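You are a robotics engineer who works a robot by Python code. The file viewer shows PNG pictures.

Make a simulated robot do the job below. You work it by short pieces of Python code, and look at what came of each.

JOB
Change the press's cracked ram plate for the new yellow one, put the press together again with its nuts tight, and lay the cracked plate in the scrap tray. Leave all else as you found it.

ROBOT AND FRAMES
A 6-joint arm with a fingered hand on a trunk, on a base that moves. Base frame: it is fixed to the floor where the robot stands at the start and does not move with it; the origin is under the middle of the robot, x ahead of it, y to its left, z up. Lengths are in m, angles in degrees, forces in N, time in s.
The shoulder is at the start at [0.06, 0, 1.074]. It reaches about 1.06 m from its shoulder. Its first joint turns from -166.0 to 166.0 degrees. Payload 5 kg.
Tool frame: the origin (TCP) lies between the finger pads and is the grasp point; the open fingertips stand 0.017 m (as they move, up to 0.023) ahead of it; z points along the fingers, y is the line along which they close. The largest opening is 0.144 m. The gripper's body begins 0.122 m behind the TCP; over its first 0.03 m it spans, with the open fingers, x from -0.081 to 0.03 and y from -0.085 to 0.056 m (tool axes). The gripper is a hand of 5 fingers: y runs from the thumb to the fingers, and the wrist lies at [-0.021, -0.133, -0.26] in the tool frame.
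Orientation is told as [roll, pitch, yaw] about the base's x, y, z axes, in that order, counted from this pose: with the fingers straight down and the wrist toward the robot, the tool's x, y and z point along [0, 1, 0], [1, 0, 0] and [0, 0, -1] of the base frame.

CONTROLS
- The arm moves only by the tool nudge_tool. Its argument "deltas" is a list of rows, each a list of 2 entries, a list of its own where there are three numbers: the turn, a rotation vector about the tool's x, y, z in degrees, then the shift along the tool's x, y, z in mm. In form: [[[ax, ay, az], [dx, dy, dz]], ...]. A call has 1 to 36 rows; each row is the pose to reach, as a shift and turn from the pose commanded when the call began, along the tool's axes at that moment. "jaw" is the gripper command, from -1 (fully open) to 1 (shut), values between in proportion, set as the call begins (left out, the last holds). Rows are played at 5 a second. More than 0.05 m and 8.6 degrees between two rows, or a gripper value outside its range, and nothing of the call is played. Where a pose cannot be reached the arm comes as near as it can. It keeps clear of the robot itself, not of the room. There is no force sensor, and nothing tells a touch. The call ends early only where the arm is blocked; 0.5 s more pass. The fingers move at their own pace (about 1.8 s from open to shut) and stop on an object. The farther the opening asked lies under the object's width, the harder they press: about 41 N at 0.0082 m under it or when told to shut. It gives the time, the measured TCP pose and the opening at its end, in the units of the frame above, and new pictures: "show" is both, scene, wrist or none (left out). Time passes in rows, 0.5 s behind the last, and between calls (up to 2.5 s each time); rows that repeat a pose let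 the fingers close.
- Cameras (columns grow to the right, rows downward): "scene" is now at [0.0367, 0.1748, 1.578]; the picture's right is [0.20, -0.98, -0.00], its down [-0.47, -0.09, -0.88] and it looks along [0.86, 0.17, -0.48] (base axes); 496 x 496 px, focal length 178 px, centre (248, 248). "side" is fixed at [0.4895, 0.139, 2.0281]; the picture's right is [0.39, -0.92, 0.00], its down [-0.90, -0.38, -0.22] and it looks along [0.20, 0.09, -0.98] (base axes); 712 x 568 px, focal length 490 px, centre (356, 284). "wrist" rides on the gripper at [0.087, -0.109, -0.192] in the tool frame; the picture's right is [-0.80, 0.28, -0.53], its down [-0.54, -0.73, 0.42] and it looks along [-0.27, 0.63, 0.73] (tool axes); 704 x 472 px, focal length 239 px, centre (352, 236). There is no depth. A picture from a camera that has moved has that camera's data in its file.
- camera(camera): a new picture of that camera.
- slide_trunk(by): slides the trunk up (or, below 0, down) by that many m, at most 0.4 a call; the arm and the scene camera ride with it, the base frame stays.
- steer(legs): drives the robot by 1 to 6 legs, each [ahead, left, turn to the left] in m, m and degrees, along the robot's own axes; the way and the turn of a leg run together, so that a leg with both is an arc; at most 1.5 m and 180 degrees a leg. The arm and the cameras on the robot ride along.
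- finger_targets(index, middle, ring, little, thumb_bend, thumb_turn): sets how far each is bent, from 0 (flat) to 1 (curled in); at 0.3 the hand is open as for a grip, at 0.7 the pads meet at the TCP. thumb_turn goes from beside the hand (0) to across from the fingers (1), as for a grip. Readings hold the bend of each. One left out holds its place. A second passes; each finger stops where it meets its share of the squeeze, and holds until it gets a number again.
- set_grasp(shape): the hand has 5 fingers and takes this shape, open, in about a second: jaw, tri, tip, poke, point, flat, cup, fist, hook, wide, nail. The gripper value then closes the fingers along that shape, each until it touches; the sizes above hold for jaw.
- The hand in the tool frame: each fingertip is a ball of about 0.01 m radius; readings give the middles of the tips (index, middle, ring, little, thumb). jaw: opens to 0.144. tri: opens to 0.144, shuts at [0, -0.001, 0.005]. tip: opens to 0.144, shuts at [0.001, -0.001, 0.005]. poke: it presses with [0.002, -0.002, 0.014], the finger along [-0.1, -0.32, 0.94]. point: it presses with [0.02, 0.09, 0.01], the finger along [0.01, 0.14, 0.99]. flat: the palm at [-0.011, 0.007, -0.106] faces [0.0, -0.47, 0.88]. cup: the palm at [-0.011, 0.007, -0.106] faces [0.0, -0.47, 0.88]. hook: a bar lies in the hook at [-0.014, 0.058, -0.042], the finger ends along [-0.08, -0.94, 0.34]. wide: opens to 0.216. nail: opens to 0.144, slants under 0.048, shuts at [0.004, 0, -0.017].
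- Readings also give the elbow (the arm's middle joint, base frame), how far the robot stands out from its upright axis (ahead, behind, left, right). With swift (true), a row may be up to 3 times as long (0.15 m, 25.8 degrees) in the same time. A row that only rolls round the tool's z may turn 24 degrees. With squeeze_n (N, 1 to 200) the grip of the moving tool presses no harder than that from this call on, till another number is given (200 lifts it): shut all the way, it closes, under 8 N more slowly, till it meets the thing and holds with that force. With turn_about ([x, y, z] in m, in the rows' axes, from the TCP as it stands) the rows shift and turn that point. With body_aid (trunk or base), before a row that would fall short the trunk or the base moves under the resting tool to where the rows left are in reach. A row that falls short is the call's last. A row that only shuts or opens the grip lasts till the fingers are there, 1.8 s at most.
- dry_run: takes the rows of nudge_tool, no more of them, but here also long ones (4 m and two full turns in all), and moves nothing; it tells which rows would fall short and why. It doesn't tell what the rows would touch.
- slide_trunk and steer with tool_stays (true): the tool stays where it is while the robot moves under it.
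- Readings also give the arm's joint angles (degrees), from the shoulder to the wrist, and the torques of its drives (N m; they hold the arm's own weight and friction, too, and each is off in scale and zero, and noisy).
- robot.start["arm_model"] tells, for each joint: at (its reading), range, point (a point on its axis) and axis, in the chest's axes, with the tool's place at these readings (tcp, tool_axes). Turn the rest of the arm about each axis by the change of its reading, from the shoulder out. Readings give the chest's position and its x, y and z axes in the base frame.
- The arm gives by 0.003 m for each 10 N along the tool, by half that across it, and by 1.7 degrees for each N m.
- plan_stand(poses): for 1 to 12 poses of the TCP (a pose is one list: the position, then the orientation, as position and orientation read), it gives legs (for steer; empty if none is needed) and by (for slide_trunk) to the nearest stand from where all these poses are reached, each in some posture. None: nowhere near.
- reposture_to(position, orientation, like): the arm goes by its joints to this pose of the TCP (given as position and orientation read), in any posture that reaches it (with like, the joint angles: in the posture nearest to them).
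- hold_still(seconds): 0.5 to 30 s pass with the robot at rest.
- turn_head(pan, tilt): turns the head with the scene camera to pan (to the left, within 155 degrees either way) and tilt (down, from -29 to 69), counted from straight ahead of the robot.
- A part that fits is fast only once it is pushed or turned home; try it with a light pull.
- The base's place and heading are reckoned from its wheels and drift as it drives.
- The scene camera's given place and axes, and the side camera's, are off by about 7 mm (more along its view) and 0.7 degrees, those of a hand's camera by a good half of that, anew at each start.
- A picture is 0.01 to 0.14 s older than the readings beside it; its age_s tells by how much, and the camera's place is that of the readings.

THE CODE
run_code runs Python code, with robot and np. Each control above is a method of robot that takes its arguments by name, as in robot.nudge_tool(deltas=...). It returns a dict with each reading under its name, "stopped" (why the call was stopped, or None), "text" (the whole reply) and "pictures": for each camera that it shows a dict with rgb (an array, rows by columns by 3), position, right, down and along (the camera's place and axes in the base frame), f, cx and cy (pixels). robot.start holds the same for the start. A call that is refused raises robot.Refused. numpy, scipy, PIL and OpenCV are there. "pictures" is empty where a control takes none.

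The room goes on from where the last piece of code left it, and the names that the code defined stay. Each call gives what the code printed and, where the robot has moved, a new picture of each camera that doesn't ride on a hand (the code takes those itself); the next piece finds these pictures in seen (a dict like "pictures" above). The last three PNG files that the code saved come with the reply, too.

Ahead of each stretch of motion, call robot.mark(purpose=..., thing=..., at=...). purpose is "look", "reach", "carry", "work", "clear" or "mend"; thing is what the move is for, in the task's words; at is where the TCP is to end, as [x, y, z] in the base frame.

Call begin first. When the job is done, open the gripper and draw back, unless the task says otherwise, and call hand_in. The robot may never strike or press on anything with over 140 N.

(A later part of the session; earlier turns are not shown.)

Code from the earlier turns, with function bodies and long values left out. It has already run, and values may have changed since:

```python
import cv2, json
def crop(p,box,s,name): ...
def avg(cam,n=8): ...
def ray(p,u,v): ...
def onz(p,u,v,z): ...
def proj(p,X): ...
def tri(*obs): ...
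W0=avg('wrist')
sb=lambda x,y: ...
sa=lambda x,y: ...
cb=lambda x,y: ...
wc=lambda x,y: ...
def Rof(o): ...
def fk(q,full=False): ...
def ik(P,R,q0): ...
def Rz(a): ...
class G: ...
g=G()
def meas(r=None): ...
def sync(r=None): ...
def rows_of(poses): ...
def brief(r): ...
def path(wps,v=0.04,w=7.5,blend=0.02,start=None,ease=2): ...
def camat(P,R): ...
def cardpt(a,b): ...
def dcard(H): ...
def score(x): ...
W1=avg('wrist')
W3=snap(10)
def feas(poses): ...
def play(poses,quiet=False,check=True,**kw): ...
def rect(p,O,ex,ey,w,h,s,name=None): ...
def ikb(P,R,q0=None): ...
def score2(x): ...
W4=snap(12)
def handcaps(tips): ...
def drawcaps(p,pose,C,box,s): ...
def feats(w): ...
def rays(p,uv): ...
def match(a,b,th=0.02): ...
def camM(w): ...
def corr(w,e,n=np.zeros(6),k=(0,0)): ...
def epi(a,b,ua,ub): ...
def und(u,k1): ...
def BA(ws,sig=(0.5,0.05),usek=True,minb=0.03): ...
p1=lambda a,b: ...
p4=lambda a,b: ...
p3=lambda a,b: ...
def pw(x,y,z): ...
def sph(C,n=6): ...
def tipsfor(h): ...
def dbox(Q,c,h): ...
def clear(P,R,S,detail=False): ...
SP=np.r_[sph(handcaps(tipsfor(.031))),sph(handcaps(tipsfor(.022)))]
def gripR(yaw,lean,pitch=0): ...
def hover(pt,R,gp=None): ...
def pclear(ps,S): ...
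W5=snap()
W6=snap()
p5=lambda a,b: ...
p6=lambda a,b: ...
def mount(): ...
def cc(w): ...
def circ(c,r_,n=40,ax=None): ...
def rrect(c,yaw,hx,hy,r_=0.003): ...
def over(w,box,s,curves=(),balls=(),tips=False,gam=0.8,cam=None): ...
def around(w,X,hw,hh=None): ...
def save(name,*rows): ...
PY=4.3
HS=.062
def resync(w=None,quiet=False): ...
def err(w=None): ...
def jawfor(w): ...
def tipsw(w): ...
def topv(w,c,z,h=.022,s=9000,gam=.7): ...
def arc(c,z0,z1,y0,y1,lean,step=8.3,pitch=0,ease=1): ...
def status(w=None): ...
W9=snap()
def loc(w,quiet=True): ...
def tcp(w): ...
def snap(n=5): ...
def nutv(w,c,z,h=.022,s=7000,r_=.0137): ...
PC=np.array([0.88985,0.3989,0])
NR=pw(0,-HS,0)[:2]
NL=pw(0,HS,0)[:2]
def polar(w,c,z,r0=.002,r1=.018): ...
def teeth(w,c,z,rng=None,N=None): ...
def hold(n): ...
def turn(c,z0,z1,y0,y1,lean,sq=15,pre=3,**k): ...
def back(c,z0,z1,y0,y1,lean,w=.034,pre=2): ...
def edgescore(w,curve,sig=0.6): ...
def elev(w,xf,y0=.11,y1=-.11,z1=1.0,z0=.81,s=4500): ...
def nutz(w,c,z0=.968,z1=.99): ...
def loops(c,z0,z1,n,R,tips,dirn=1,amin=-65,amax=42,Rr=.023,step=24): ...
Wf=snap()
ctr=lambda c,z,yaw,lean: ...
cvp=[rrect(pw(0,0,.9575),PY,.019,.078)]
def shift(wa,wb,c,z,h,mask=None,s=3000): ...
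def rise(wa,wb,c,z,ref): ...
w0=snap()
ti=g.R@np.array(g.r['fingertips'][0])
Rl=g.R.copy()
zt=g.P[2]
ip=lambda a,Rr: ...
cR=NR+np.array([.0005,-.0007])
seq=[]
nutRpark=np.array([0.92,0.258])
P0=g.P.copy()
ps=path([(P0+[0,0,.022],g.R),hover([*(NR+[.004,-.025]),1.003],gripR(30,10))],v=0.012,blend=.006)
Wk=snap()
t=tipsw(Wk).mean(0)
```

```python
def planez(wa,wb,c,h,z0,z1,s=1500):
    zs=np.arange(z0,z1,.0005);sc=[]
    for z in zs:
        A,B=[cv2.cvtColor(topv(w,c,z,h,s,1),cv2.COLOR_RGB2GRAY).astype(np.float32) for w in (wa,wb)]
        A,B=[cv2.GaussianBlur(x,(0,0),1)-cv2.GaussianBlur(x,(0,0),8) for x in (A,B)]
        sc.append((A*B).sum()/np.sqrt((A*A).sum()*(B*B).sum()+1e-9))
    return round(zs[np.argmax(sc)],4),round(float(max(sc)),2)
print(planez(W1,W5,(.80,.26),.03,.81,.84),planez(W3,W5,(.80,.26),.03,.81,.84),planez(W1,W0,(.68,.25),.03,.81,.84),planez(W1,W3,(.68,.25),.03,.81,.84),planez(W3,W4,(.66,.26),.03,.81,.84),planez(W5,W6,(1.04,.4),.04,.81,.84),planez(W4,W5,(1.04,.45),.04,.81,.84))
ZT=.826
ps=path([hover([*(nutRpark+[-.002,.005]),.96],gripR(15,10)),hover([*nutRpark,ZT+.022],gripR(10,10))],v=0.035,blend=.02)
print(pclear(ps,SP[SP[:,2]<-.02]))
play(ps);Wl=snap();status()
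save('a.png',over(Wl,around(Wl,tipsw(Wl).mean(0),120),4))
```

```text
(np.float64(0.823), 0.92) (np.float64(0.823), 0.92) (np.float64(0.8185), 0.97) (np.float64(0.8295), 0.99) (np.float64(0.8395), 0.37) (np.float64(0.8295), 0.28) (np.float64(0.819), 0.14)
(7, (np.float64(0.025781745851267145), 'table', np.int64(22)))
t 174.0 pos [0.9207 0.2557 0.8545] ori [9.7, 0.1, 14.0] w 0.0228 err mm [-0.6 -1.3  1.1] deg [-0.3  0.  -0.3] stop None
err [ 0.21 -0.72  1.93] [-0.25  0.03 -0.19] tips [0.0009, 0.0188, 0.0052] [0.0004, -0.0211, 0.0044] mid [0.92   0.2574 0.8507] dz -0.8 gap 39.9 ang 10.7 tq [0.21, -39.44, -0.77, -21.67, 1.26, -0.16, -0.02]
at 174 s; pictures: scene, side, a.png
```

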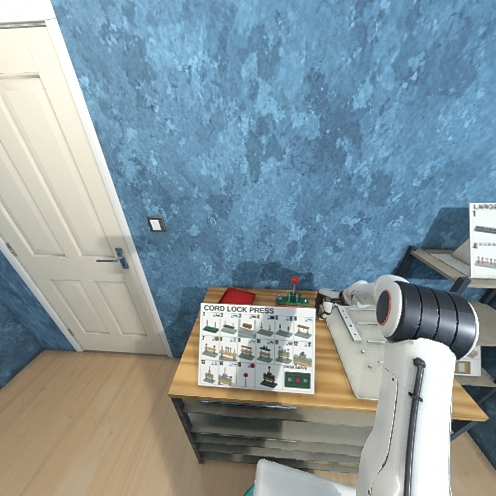

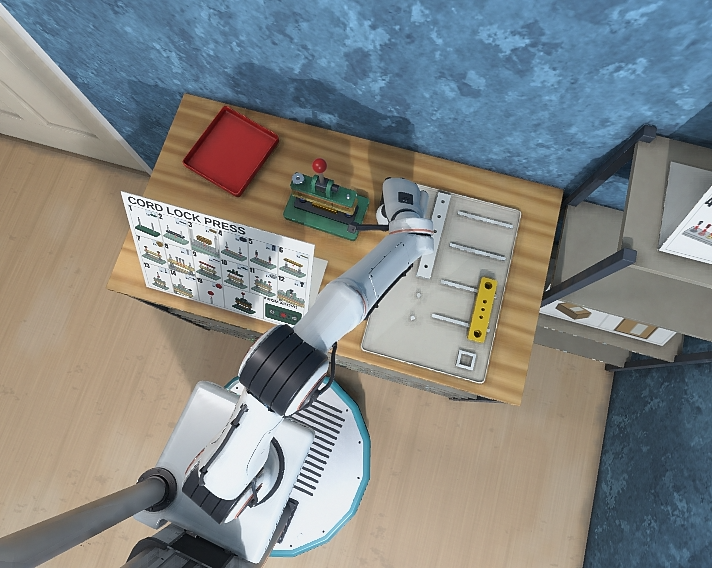

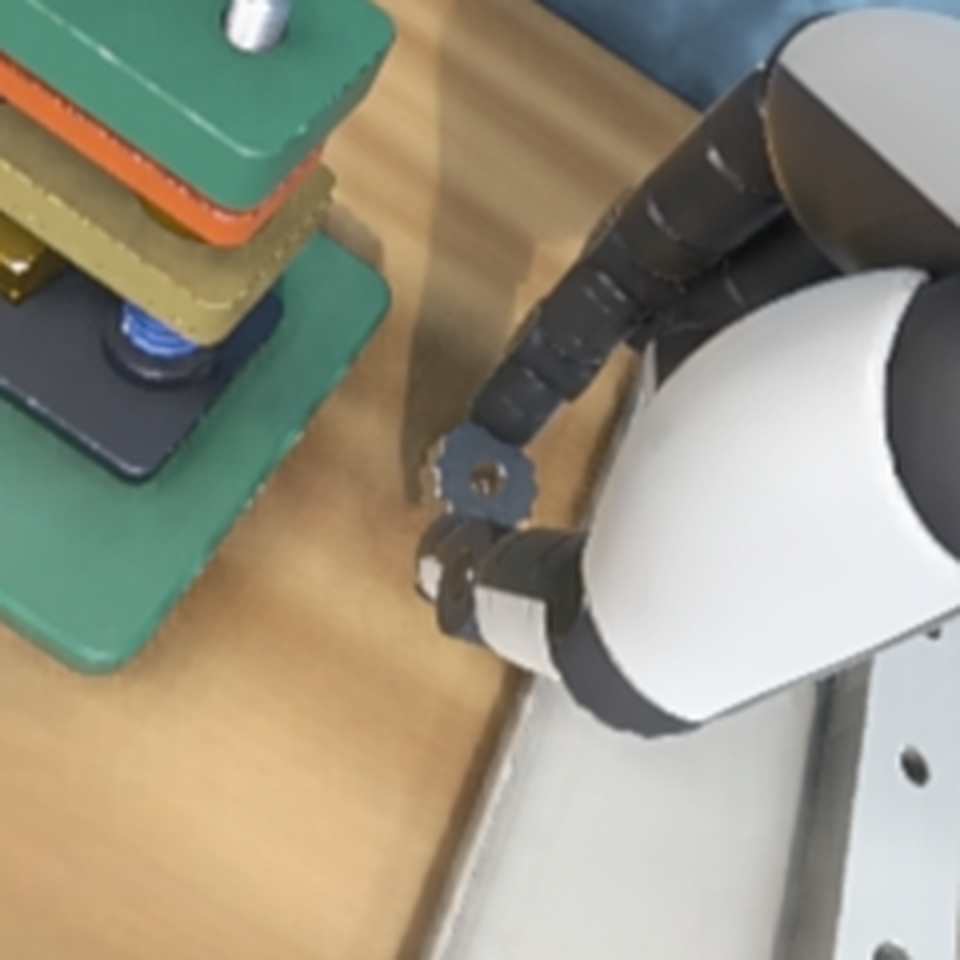

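```python
pz=[planez(Wl,w,(.83,.26),.025,.81,.84) for w in (W1,W3,W5,Wk)];print(pz)
ZT=float(np.median([p[0] for p in pz]));print(ZT)
dz=tipsw(Wl).mean(0)[2]-(ZT+.0095)+.0005
play(path([(g.P-[0,0,dz],g.R)],v=.006));Wm=snap();status()
save('a.png',over(Wm,around(Wm,tipsw(Wm).mean(0),60),5,tips=True))
```

```text
[(np.float64(0.822), 0.87), (np.float64(0.821), 0.87), (np.float64(0.8385), 0.9), (np.float64(0.8235), 0.92)]
0.82275
t 175.3 pos [0.9217 0.2551 0.8367] ori [9.6, 0.1, 14.0] w 0.0228 err mm [ 0.4 -1.9  2.3] deg [-0.4 -0.  -0.3] stop None
err [ 0.48 -0.39  2.64] [-0.32 -0.04 -0.08] tips [0.0009, 0.0188, 0.0052] [0.0004, -0.0211, 0.0044] mid [0.9203 0.2578 0.8325] dz -0.7 gap 39.9 ang 10.8 tq [1.16, -38.97, -0.27, -20.4, 1.13, -0.09, -0.05]
at 175 s; pictures: scene, side, a.png
```

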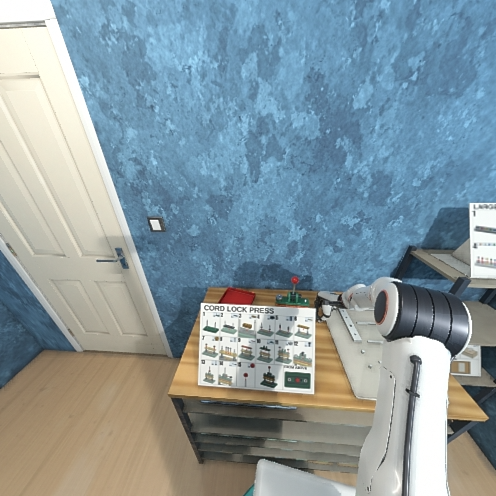

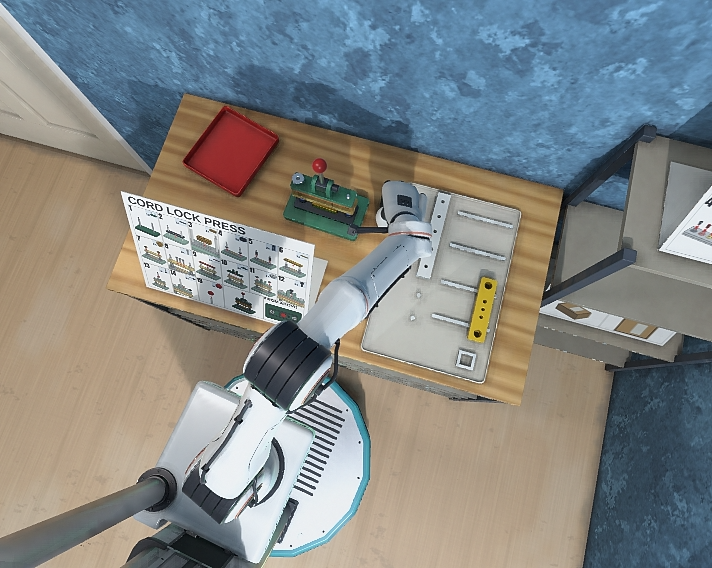

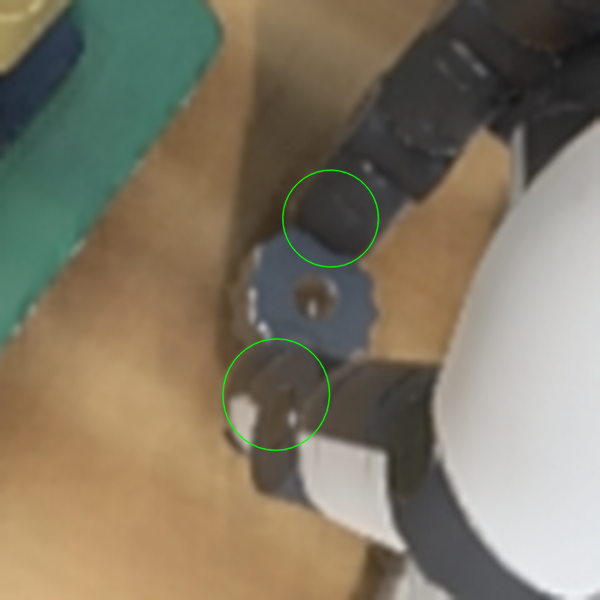

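```python
cardTR,_=tri((cc(W3),271.5,135),(cc(W4),292.5,353));cardBR,_=tri((cc(W3),124,287.5),(cc(W4),61,392),(cc(W1),53,270));print(cardTR,cardBR)
# card top edge direction from a second point on it
pe=onz(cc(W4),207,0,cardTR[2]);ea=(cardTR-pe)/np.linalg.norm(cardTR-pe);print(np.degrees(np.arctan2(ea[0],-ea[1])))
TR=cardTR;TL=TR-ea*.425;eb=cardBR-cardTR;eb-=ea*(eb@ea);eb/=np.linalg.norm(eb)
def clear(P,R,S,detail=False,skip=()):
    H=P+S[:,:3]@R.T;Q=(H-PC)@Rz(PY);r_=S[:,3]
    D={'ball':np.linalg.norm(Q-[-.001,0,1.0777],axis=1)-.0155,'rod':dbox(Q,[0,0,1.03],[.003,.003,.04])-.001,
       'cheek':dbox(Q,[0,0,.977],[.015,.022,.021]),'pin':dbox(Q,[0,-.03,.9855],[.002,.003,.002])-.005,
       'card':dcard(H)-.008,'table':np.where(np.arange(len(H))%126<72,1,H[:,2]-.81),'wall':1.115-(H[:,:2]@np.array([.9915,.1297])-.06)}
    D={k:(v-r_) for k,v in D.items() if k not in skip and k not in g.gone}
    k=min(D,key=lambda k:D[k].min())
    return (round(float(D[k].min()),4),k,int(D[k].argmin()//6)) if detail else D[k].min()
g.gone=set()
SP=np.r_[sph(handcaps(tipsfor(.029))),sph(handcaps(tipsfor(.0215)))];print(len(SP))
for lean in(-36,-32,-28,-24,-20):
    print(lean,[(yaw,int(1000*clear(*ctr(NL,.970,yaw,lean),SP,True,('table',))[0])) for yaw in range(-60,41,10)])
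```

```text
[0.7222 0.3335 1.0872] [0.5756 0.3149 0.8277]
7.058397134915825
264
-36 [(-60, 4), (-50, 8), (-40, 12), (-30, 17), (-20, 22), (-10, 26), (0, 27), (10, 14), (20, -14), (30, -20), (40, -10)]
-32 [(-60, 4), (-50, 8), (-40, 11), (-30, 15), (-20, 20), (-10, 22), (0, 22), (10, 15), (20, -11), (30, -13), (40, -3)]
-28 [(-60, 2), (-50, 4), (-40, 6), (-30, 10), (-20, 15), (-10, 18), (0, 19), (10, 19), (20, -1), (30, -5), (40, 3)]
-24 [(-60, 0), (-50, 0), (-40, 1), (-30, 5), (-20, 10), (-10, 14), (0, 15), (10, 16), (20, 10), (30, 6), (40, 9)]
-20 [(-60, -2), (-50, -4), (-40, -3), (-30, 0), (-20, 5), (-10, 9), (0, 10), (10, 11), (20, 13), (30, 15), (40, 11)]
at 175 s; pictures: none, as the robot has not moved
```

```python
LN=-31
robot.mark(purpose='clear',thing='right nut',at=[0.92,0.25,0.9])
p0=(g.P+[0,0,.001],g.R)
ps=[p0]*2+path([(g.P+[0,-.003,.12],g.R)],start=p0,v=.04,ease=2)[:-2]
ps2=path([(g.P+[0,-.003,.12],g.R),(np.array([.90,.29,1.11]),gripR(0,0)),(np.array([.89,.42,1.15]),gripR(-20,-20)),ctr(NL+[-.002,.04],1.09,-35,LN),ctr(NL+[0,.004],1.003,-40,LN)],start=p0,v=.042,blend=.035)
ps=[p0]*2+ps2
S30=sph(handcaps(tipsfor(.031)))
print(len(ps),[clear(P,R,S30,True,('table',))[:2] for P,R in ps[::2]],feas(ps)[0])
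q=g.r['joint angles']
for P,R in ps[::2]:
    q,e=ikb(P,R,q);print(q.round()[[0,1,3,4,5,6]],end=' ')
```

```text
20 [(0.0694, 'card'), (0.0651, 'card'), (0.0716, 'card'), (0.0924, 'pin'), (0.0968, 'ball'), (0.0632, 'ball'), (0.0388, 'ball'), (0.0404, 'ball'), (0.0547, 'ball'), (0.0165, 'ball')] True
[ 14.  37.  95.  47.  34. -80.] [ 14.  36.  95.  45.  35. -78.] [ 14.  30.  93.  35.  41. -69.] [ 12.  22.  93.  23.  44. -55.] [  7.  14.  92.   5.  46. -35.] [ -3.  11.  89. -21.  52.  -9.] [-17.  15.  81. -51.  69.  14.] [-27.  28.  66. -71.  93.  18.] [-32.  43.  51. -83. 113.  16.] [-30.  44.  58. -80. 107.  26.]
at 175 s; pictures: scene, side
```

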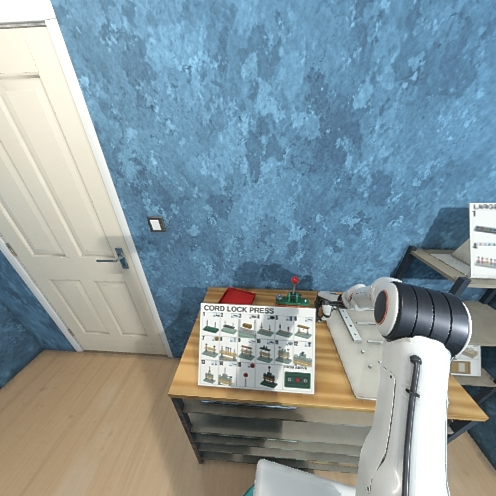

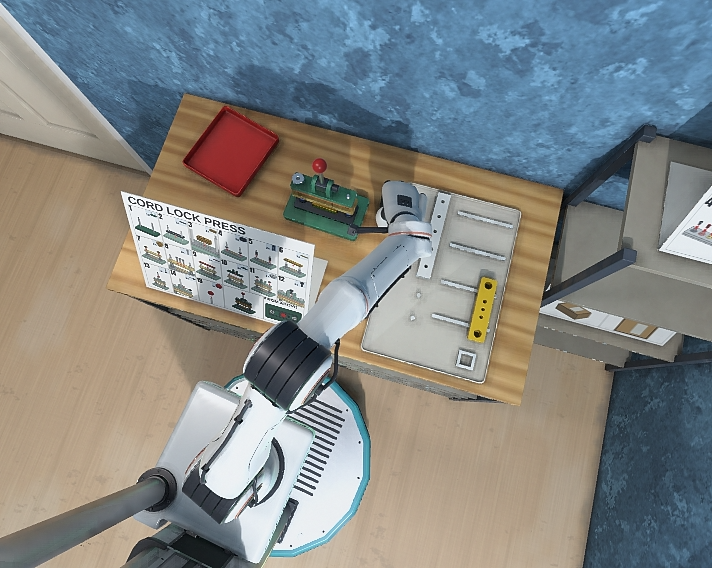

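```python
play(ps[:7],jaw=jawfor(.038),quiet=True,check=False) if False else None
robot.mark(purpose='reach',thing='left nut',at=[*NL.round(4),0.975])
play(ps,jaw=jawfor(.038));Wn=snap();status();print(nutz(Wn,NL))
save('a.png',over(Wn,(150,120,450,400),3.5,[circ([*NL,.9722],.0137),circ([*NR,.966],.004)]+cvp,tips=True))
```

```text
t 179.8 pos [0.8861 0.4671 1.0057] ori [-31.5, -0.3, -35.9] w 0.0397 err mm [-1.4  0.9 -2.2] deg [-0.6  0.  -0.2] stop None
err [-1.17  0.76 -1.6 ] [-0.64  0.01 -0.19] tips [-0.0003, 0.0288, 0.0068] [0.0002, -0.0301, 0.0037] mid [0.8842 0.4651 1.0018] dz -2.0 gap 59.0 ang -42.2 tq [0.34, -43.63, -0.68, -21.97, -2.23, -0.9, 0.14]
0.9717
at 180 s; pictures: scene, side, a.png
```

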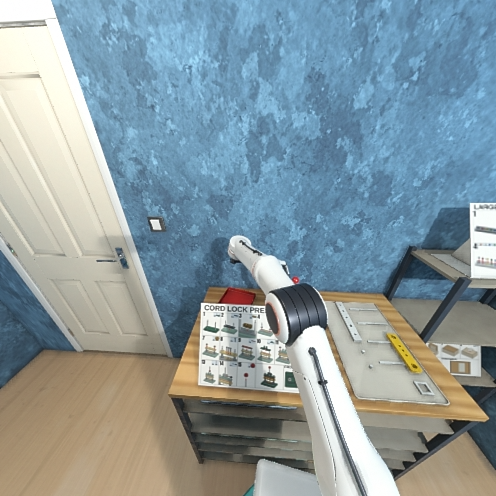

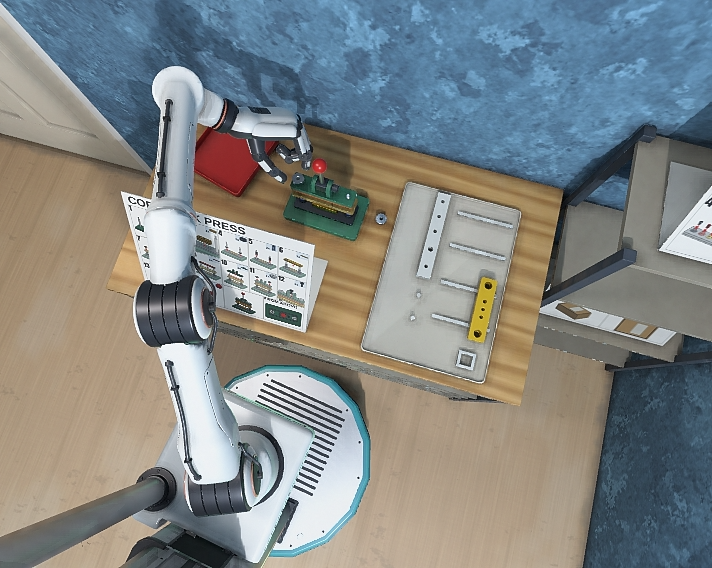

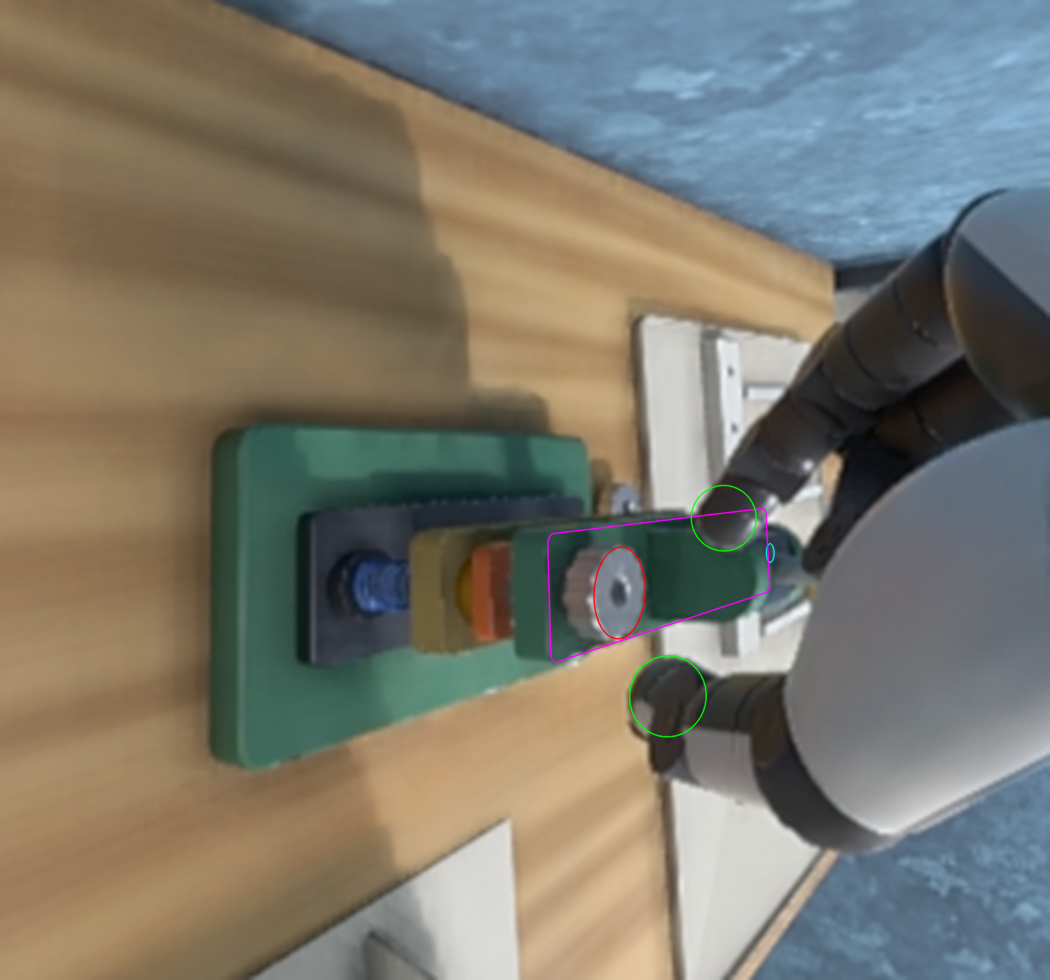

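```python
WS=[W1,W3,W4,W5,W6,W9,Wf,Wl,Wn]
x=BA(WS,usek=False,sig=(0.4,0.05));E=x[:6]
for i,w in enumerate(WS): w['n']=x[8+6*i:14+6*i]
KF=list(WS)
c1,c3,c4,c5,c6=[cc(w) for w in WS[:5]]
pn=lambda a,b:(cc(Wn),150+a/3.5-.5,120+b/3.5-.5)
for k,o in {'nutR':[p1(830,402),p4(684,770),p3(586,623),p5(421,736),p6(533,657)],'nutL':[p1(303,20),p4(567,185),p3(263,240),p5(46,601),pn(620,592)]}.items(): print(k,*tri(*o))
loc(Wn);print(err(Wn))
cL=NL+np.array([.001,-.0005])
play(path([ctr(cL,.985,-46,LN),ctr(cL,.9700,-50,LN)],v=.014,blend=.005),quiet=True);w=snap();status();print(tipsw(w).mean(0)[:2]-NL)
save('a.png',over(w,around(w,[*NL,.97],60),6,[circ([*NL,.972],.0137)]+cvp,tips=True))
```

```text
pairs 26 e [-2.9724 -2.1942 -1.5786 -0.0414  0.3662 -0.0489  0.      0.    ] sd [0.5672 0.4598 0.8833 0.042  0.0495 0.0593 0.02   0.02  ] med 0.0830072475425666
nutR [0.8946 0.3372 0.972 ] [array([ 0.1, -0. ]), array([0.3, 0.3]), array([-0.2,  0. ]), array([ 0.1, -0.3]), array([-0.3,  0.5])]
nutL [0.8854 0.461  0.9722] [array([-0.4,  0.3]), array([0.2, 0. ]), array([0. , 0.1]), array([ 0. , -0.2]), array([ 0.2, -0. ])]
(array([-0.95,  0.66, -1.95]), array([-0.61,  0.  , -0.18]))
err [-1.51  0.36  0.27] [-0.22 -0.24 -0.24] tips [-0.0003, 0.0288, 0.0068] [0.0002, -0.0301, 0.0037] mid [0.8848 0.4602 0.9707] dz -2.1 gap 59.0 ang -52.2 tq [0.75, -45.26, -0.03, -21.73, -2.23, -0.82, 0.06]
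[-0.0004 -0.0005]
at 181 s; pictures: scene, side, a.png
```

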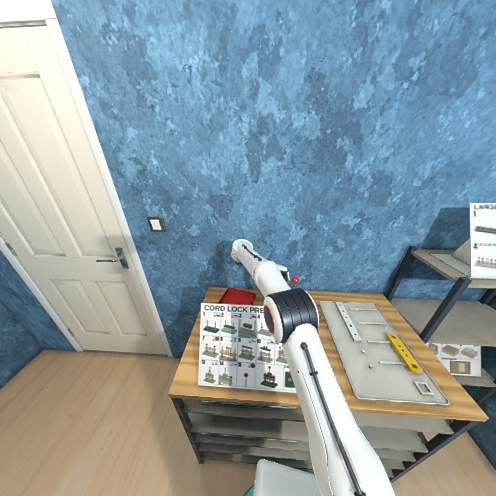

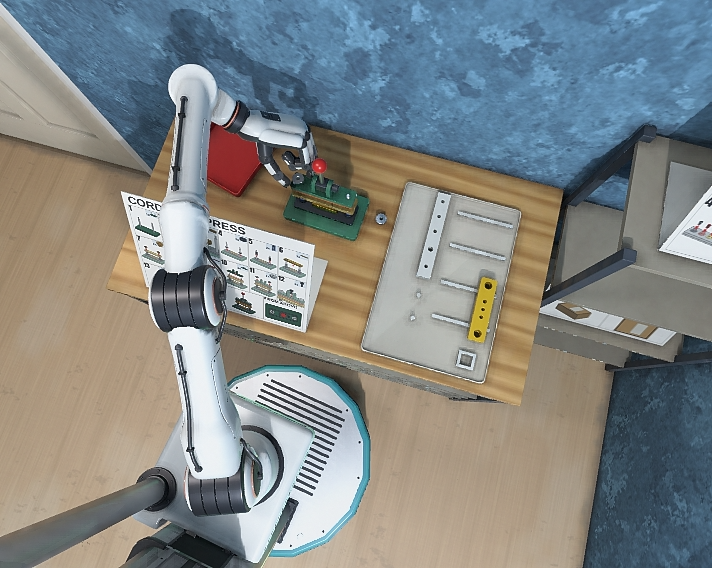

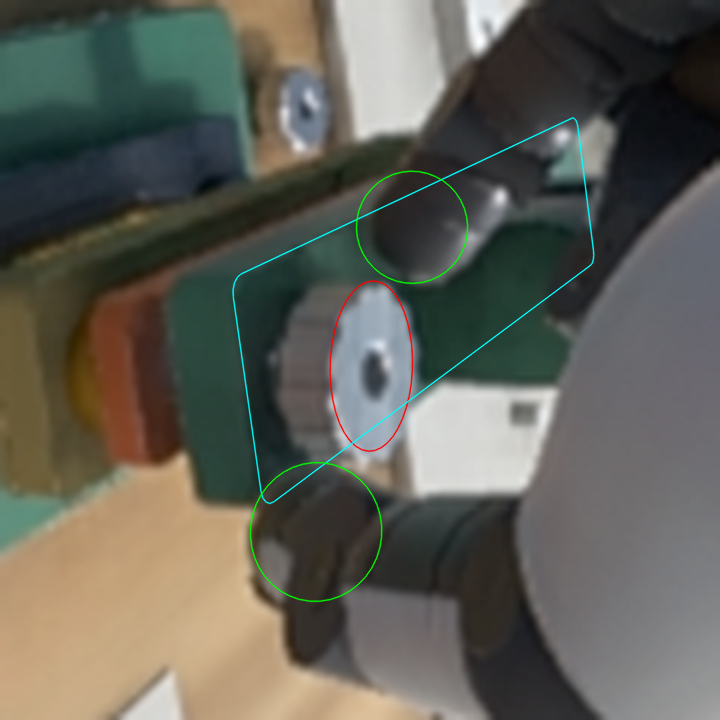

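```python
PC=np.array([0.89,0.3991,0]);PY=4.25;NR=pw(0,-HS,0)[:2];NL=pw(0,HS,0)[:2]
robot.mark(purpose='work',thing='left nut',at=g.P.round(4).tolist())
cL=NL+np.array([.0007,-.0005])
turn(cL,.9683,.9683,-50,-38,LN,sq=18,pre=4);wa=snap();status()
turn(cL,.9683,.9683,-38,6,LN,sq=18,pre=0);wb=snap();status()
save('a.png',[over(w,around(w,[*NL,.97],45),6,[circ([*NL,.972],.0137)]) for w in (wa,wb)])
```

```text
err [-1.03  0.16 -0.28] [-0.66 -0.14 -0.45] tips [0.0001, 0.0196, 0.0054] [0.0008, -0.0215, 0.004] mid [0.8854 0.461  0.9686] dz -0.5 gap 41.1 ang -40.3 tq [-1.64, -40.72, -0.55, -20.13, -0.94, -0.48, 0.18]
err [-0.18  0.69 -0.54] [-0.61  0.09  0.2 ] tips [0.0001, 0.0196, 0.0054] [-0.0001, -0.0225, 0.0046] mid [0.8855 0.461  0.9684] dz -0.9 gap 42.1 ang 5.9 tq [-0.05, -35.85, -0.5, -25.01, -1.17, -1.05, 0.12]
at 185 s; pictures: scene, side, a.png
```

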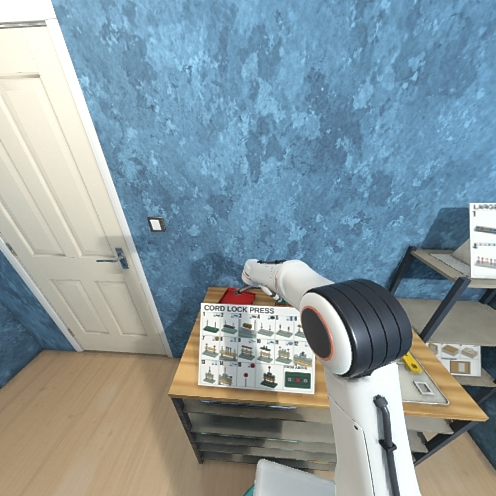

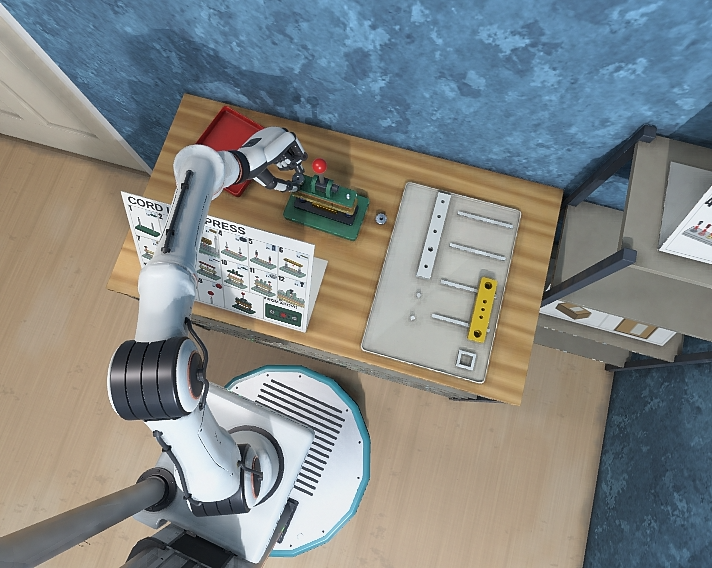

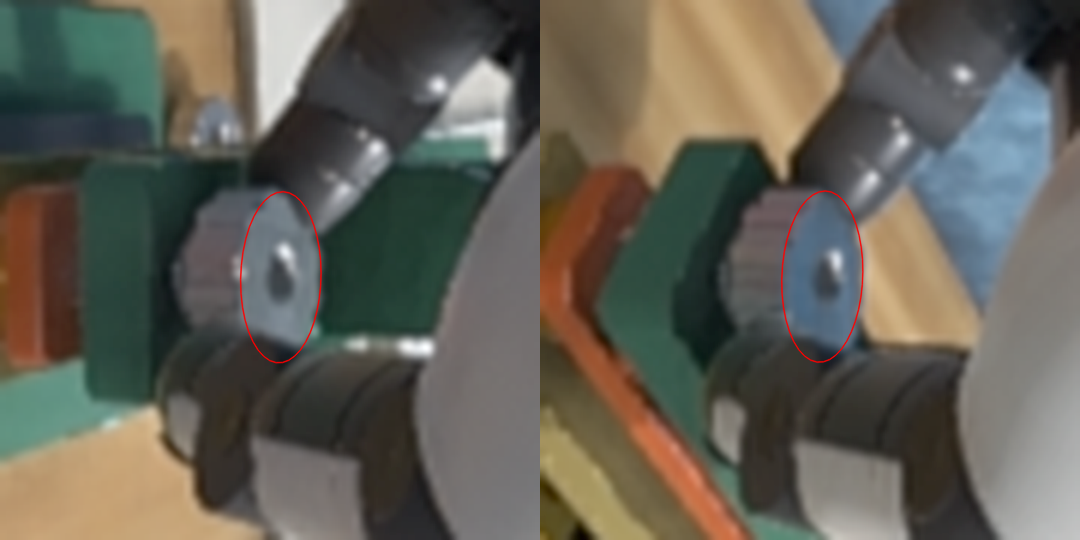

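```python
def loops(c,z0,z1,n,R,tips,dirn=1,amin=-42,amax=60,Rr=.0195,step=15):
    ti,tt=R@np.array(tips[0]),R@np.array(tips[4]);mid=(ti+tt)/2;d=ti-tt;a0=np.arctan2(d[1],d[0])
    k=int(np.ceil((amax-amin)/step));A=np.r_[amin-3,np.linspace(amin,amax,k+1),amax+3];RR=np.r_[Rr+.0055,[Rr]*(k+1),Rr+.0055];A=np.radians(A)
    e=lambda a:np.array([np.cos(a0+a),np.sin(a0+a)])
    I=[np.array(c)+r_*e(a)-ti[:2] for a,r_ in zip(A,RR)];T=[np.array(c)+r_*e(np.pi-a)-tt[:2] for a,r_ in zip(A[::-1],RR)]
    L=I+[(I[-1]+T[0])/2]+T+[(T[-1]+I[0])/2]
    if dirn<0: L=L[:-1][::-1]+L[-1:]
    pts=[L[-1]]+L*n
    return [(np.r_[p,z0+(z1-z0)*i/len(pts)-mid[2]],R) for i,p in enumerate(pts)]
back(cL,.9683,.9690,6,-8,LN,w=.038);wc=snap();status()
ps=loops(cL,.9690,.9690,1,g.R,g.r['fingertips'])+[ctr(cL,.9690,-8,LN)]
Sx=sph(handcaps(g.r['fingertips']));print(len(ps),min(clear(P,R,Sx,True,('table',)) for P,R in ps),min(clear(P,R,Sx,True,('table','cheek','ball','rod')) for P,R in ps))
```

```text
err [-0.27  0.69 -0.34] [-0.46 -0.06  0.15] tips [0.0001, 0.0292, 0.0057] [-0.0004, -0.0298, 0.0037] mid [0.8865 0.4611 0.9696] dz -1.9 gap 59.0 ang -8.5 tq [0.86, -37.47, -0.85, -23.42, -1.92, -0.48, 0.15]
24 (0.0062, 'rod', 10) (0.0564, 'pin', 2)
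at 187 s; pictures: scene, side
```

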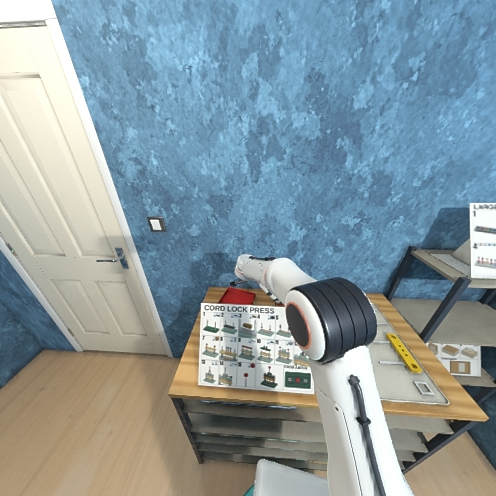

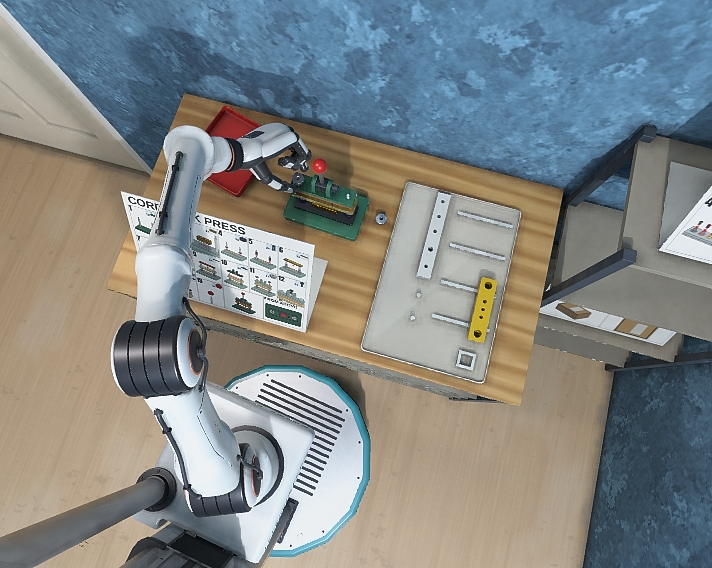

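```python
def sidev(w,c,z0=.95,z1=.99,h=.022,s=8000):
    cm=cc(w);d=np.r_[np.array(c)-cm['position'][:2],0];d/=np.linalg.norm(d);ex=np.cross(d,[0,0,1.])
    im=rect(cm,np.r_[c,z1]-ex*h,ex,np.array([0,0,-1.]),2*h,z1-z0,s);im=((im/255.)**.7*255).astype(np.uint8).copy()
    for z in np.arange(np.ceil(z0*200),z1*200+.1)/200:
        v=int((z1-z)*s);im[max(v,0):v+1,::8]=(255,0,0);cv2.putText(im,'%.3f'%z,(0,v-2),0,.35,(255,255,0))
    return im
for k in range(2):
    ps=loops(cL,.9697+.001*k,.9707+.001*k,1,g.R,wc['r']['fingertips'],amin=-36)
    play(ps[k:]+([ctr(cL,.9715,-8,LN)] if k else []),quiet=True,check=False)
wd=snap();status()
save('a.png',[sidev(w,NL) for w in (wc,wd)],[over(w,around(w,[*NL,.97],44),4) for w in (wc,wd)])
```

```text
err [ 0.36  0.67 -0.51] [-0.52 -0.11  0.03] tips [0.0005, 0.0279, 0.0057] [-0.0004, -0.0302, 0.004] mid [0.8863 0.4612 0.9717] dz -1.8 gap 58.1 ang -8.1 tq [0.66, -37.29, -0.29, -22.46, -1.69, -0.69, 0.11]
at 198 s; pictures: scene, side, a.png
```

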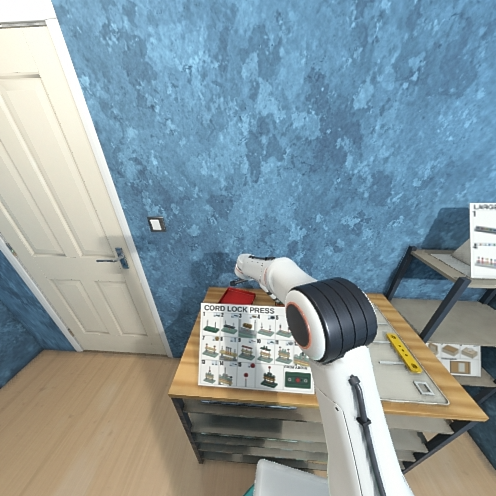

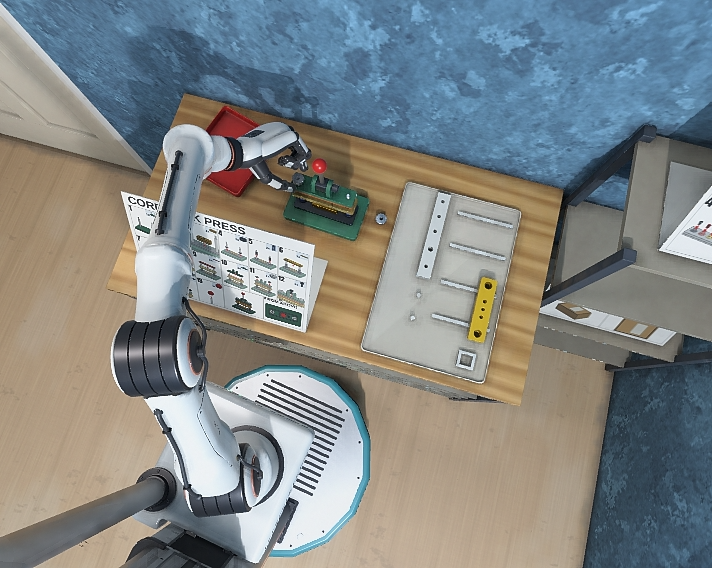

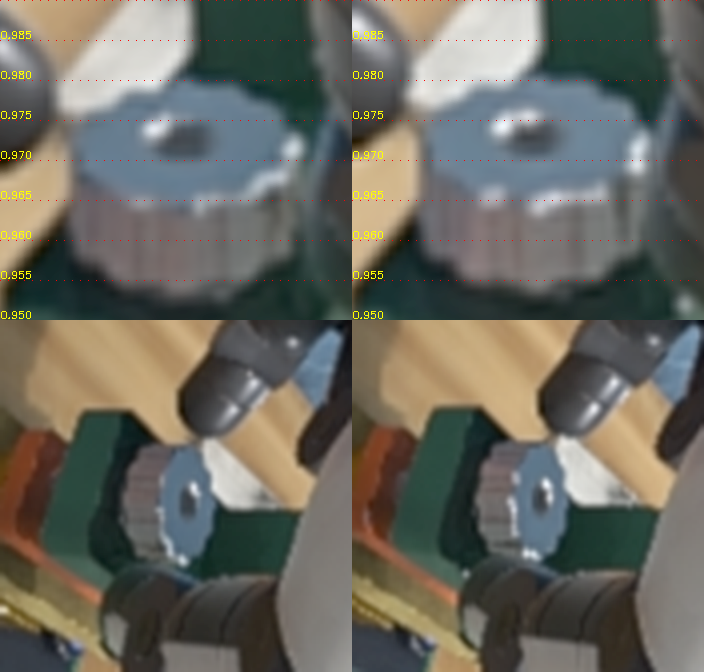

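```python
leanL=lambda y: float(np.interp(y,[-52,-25,5,18,44],[-33,-30,-23,-19.5,-19.5]))
def arc(c,z0,z1,y0,y1,lean,step=8.2,pitch=0,ease=1):
    lf=lean if callable(lean) else (lambda y:lean)
    if callable(lean): step=7.7
    n=int(np.ceil(abs(y1-y0)/step+ease));sp=np.minimum(1,np.minimum(np.arange(1,n+1),np.arange(n,0,-1))/(ease+1.));s=np.cumsum(sp)/sp.sum()
    return [hover([c[0],c[1],z0+(z1-z0)*t],gripR(y0+(y1-y0)*t,lf(y0+(y1-y0)*t),pitch)) for t in s]
def ctr(c,z,yaw,lean): return hover([*c,z],gripR(yaw,lean(yaw) if callable(lean) else lean))
def turn(c,z0,z1,y0,y1,lean,sq=15,pre=3,**k): return play([ctr(c,z0,y0,lean)]*pre+arc(c,z0,z1,y0,y1,lean),jaw=1,squeeze_n=sq,quiet=True,check=False,**k)
def back(c,z0,z1,y0,y1,lean,w=.034,pre=1): return play([ctr(c,z0,y0,lean)]*pre+arc(c,z0,z1,y0,y1,lean),jaw=jawfor(w),quiet=True,check=False)
ps=arc(cL,.969,.969,-52,42,leanL);print([clear(P,R,SP,True,('table',))[:2] for P,R in ps],feas([(g.P,g.R)]+ps)[0])
play(arc(cL,.971,.9690,-8,-52,lambda y:np.interp(y,[-52,-8],[-33,LN])),quiet=True)
z=.9690;seq=[]
for k in range(4):
    turn(cL,z,z+.0003,-52,42,leanL);z+=.0003
    if k in(0,3): w=snap();status();seq.append(w)
    back(cL,z,z,42,-52,leanL)
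    if k in(0,3): w=snap();status();seq.append(w)
save('a.png',[sidev(w,NL,s=6500) for w in seq])
```

```text
[(0.0088, 'cheek'), (0.0112, 'ball'), (0.0131, 'ball'), (0.0154, 'ball'), (0.0173, 'ball'), (0.0175, 'ball'), (0.0168, 'rod'), (0.0147, 'rod'), (0.0129, 'rod'), (0.0126, 'rod'), (0.0138, 'ball'), (0.0148, 'ball'), (0.0118, 'cheek'), (0.0101, 'cheek')] True
err [ 0.04  0.96 -0.83] [-0.57 -0.26 -0.  ] tips [0.0008, 0.0208, 0.0046] [0.0009, -0.0229, 0.0038] mid [0.8854 0.462  0.9695] dz -0.9 gap 43.7 ang 41.5 tq [0.19, -31.84, -0.56, -25.01, 0.96, -1.76, 0.09]
err [-0.25  0.7  -1.7 ] [-0.31 -0.44  0.03] tips [0.001, 0.0273, 0.0055] [0.0004, -0.0284, 0.0038] mid [0.8868 0.4613 0.9681] dz -1.2 gap 55.7 ang -52.4 tq [0.61, -45.5, -0.46, -21.79, -2.27, -0.87, 0.02]
err [ 0.02  0.21 -0.87] [-0.57 -0.4   0.22] tips [0.0011, 0.0206, 0.0041] [0.0011, -0.0227, 0.0039] mid [0.8852 0.4614 0.9705] dz -0.3 gap 43.3 ang 42.1 tq [0.02, -32.13, -0.12, -24.3, 0.74, -1.46, 0.18]
err [-0.97  0.14  0.12] [-0.42 -0.35 -0.13] tips [0.0009, 0.0269, 0.0061] [-0.0002, -0.0282, 0.0043] mid [0.8855 0.4604 0.9705] dz -1.6 gap 55.1 ang -52.2 tq [0.33, -46.33, -0.65, -20.72, -2.34, -1.14, 0.1]
at 236 s; pictures: scene, side, a.png
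```

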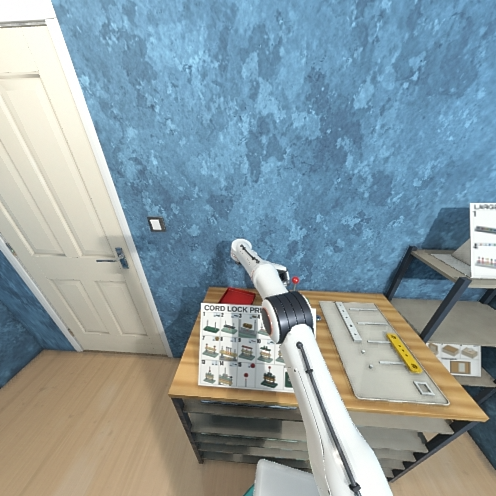

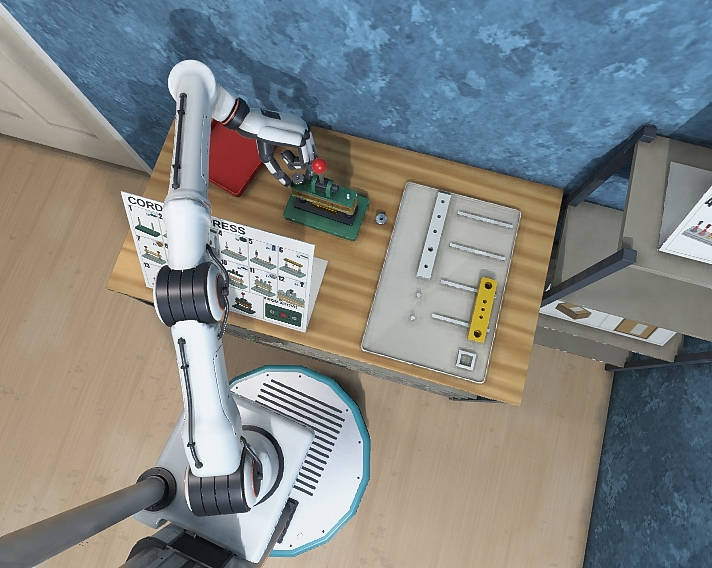

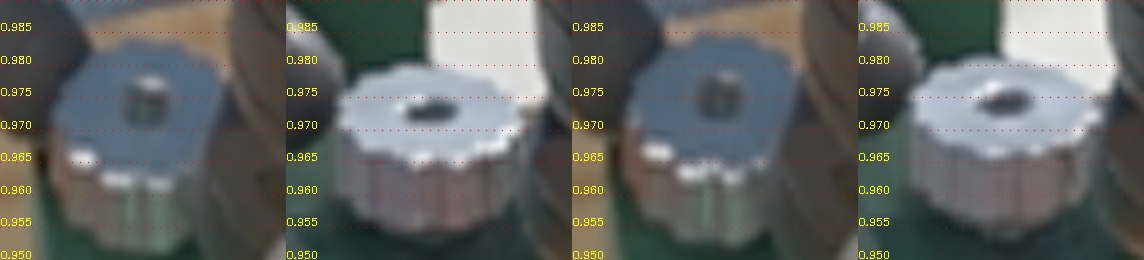

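```python
seq=[seq[-1]]
for k in range(7):
    turn(cL,z,z+.0004,-52,42,leanL);z+=.00033
    back(cL,z,z,42,-52,leanL)
    if k in(3,6): w=snap();status();seq.append(w)
print(z)
save('a.png',[sidev(w,NL,s=8000) for w in seq])
```

```text
err [-1.43  0.85  0.5 ] [-0.06 -0.36 -0.26] tips [-0.0001, 0.0273, 0.0061] [-0.0003, -0.0293, 0.0047] mid [0.8844 0.461  0.9724] dz -1.0 gap 56.6 ang -52.9 tq [0.84, -45.27, -0.32, -21.9, -2.28, -0.9, 0.12]
err [-1.13  0.32  1.35] [-0.23 -0.32 -0.07] tips [-0.0007, 0.0268, 0.005] [-0.0007, -0.0284, 0.0044] mid [0.8848 0.4603 0.9751] dz -0.1 gap 55.2 ang -52.4 tq [0.34, -45.17, -0.2, -21.25, -2.07, -1.11, 0.16]
0.9725100000000002
at 298 s; pictures: scene, side, a.png
```

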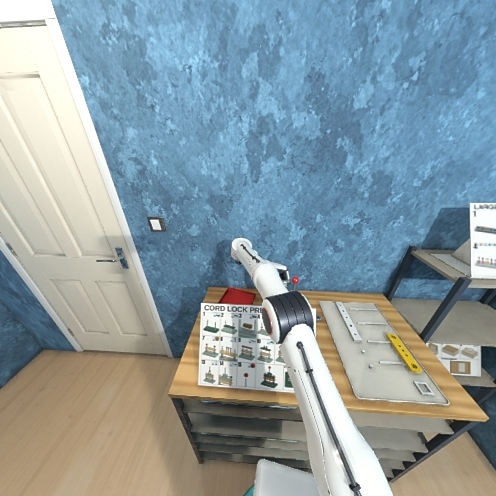

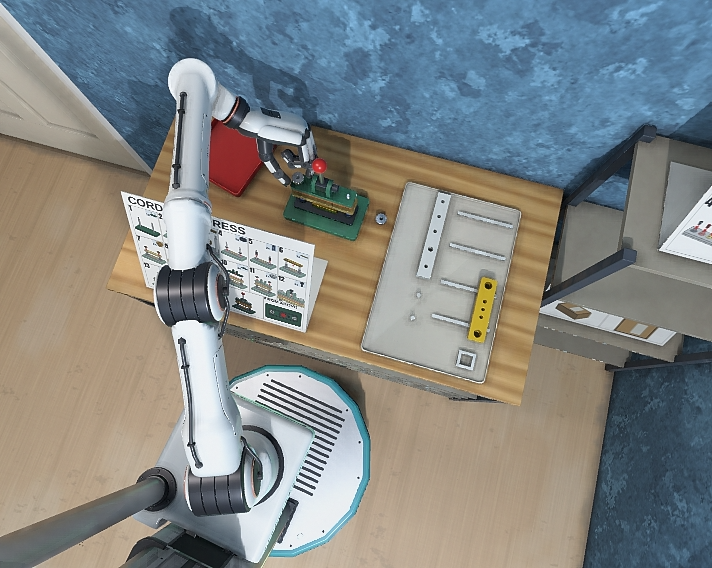

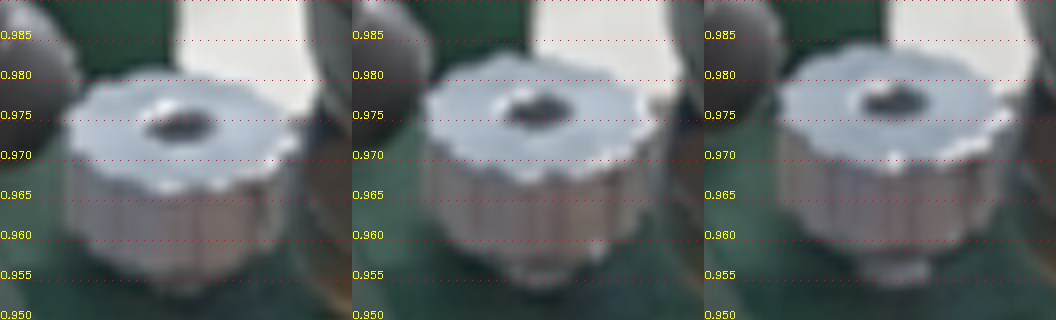

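```python
def armclear(P,R,q0=None):
    q,e=ikb(P,R,q0);cp=np.array(g.r['chest position']);A=np.array(g.r['chest axes']).T
    _,_,pts=fk(q,True);pts=pts@A.T+cp
    H=np.array([pts[4]*(1-f)+pts[5]*f for f in np.linspace(0,1,15)])
    return round(float((dcard(H)-.055).min()),3),q,round(e,1)
for pk,yaw in(((.90,.553),-30),((.90,.553),-50),((.93,.553),-10),((.97,.55),-30),((.99,.53),-20)):
    P,R=ctr(np.array(pk),.8325,yaw,LN);a=armclear(P,R);print(pk,yaw,a[0],a[1].round(),a[2],clear(P,R,SP,True))
seq=[]
for k in range(4):
    turn(cL,.9720,.9760,-52,6,LN);w=snap();status();seq.append(w)
    if err()[0][2]>-1.3 and w['r']['joint torques'][1]>-38.7: break
    if k<3: back(cL,.9745,.9720,6,-52,LN)
save('a.png',[sidev(w,NL,s=6500) for w in seq])
```

```text
(0.9, 0.553) -30 0.007 [-36.  60.   0.  56. -75.  91.  41.] 0.0 (0.0129, 'table', 18)
(0.9, 0.553) -50 -0.046 [-34.  84.   0.  12. -90. 129.  20.] 1.4 (0.0129, 'table', 18)
(0.93, 0.553) -10 0.007 [-35.  53.   0.  69. -74.  68.  42.] 0.0 (0.0129, 'table', 18)
(0.97, 0.55) -30 -0.043 [-33.  84.   0.  12. -80. 106.  17.] 0.9 (0.0129, 'table', 18)
(0.99, 0.53) -20 0.004 [-31.  69.   0.  40. -74.  84.  29.] 0.0 (0.0129, 'table', 18)
err [-0.4  -0.11 -3.09] [-0.4  -0.08 -0.07] tips [0.0004, 0.0202, 0.0049] [0.002, -0.023, 0.0043] mid [0.8851 0.4614 0.9732] dz 0.3 gap 43.2 ang 3.7 tq [-0.14, -38.92, -0.19, -29.68, -1.94, -1.29, 0.15]
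err [ 0.8   1.66 -1.34] [-0.45  0.01 -0.12] tips [0.0009, 0.0205, 0.0057] [-0.0001, -0.0225, 0.0043] mid [0.8868 0.4624 0.9751] dz -1.8 gap 43.0 ang 6.0 tq [1.19, -35.44, -0.18, -24.28, -1.43, -0.75, 0.17]
err [-1.03  5.42 -1.51] [-0.1  -0.24  0.23] tips [0.0014, 0.0192, 0.005] [0.0016, -0.0224, 0.0028] mid [0.8842 0.4676 0.9752] dz -1.6 gap 41.7 ang 4.4 tq [6.5, -36.17, -0.53, -22.56, -2.54, 0.5, -0.4]
err [-1.35  4.73 -1.8 ] [-0.56  0.   -0.06] tips [0.0007, 0.0204, 0.0051] [0.0049, -0.0218, 0.0032] mid [0.8845 0.468  0.9741] dz 0.5 gap 42.5 ang -0.2 tq [6.98, -35.68, -0.57, -25.08, -3.07, 0.04, -0.43]
at 317 s; pictures: scene, side, a.png
```

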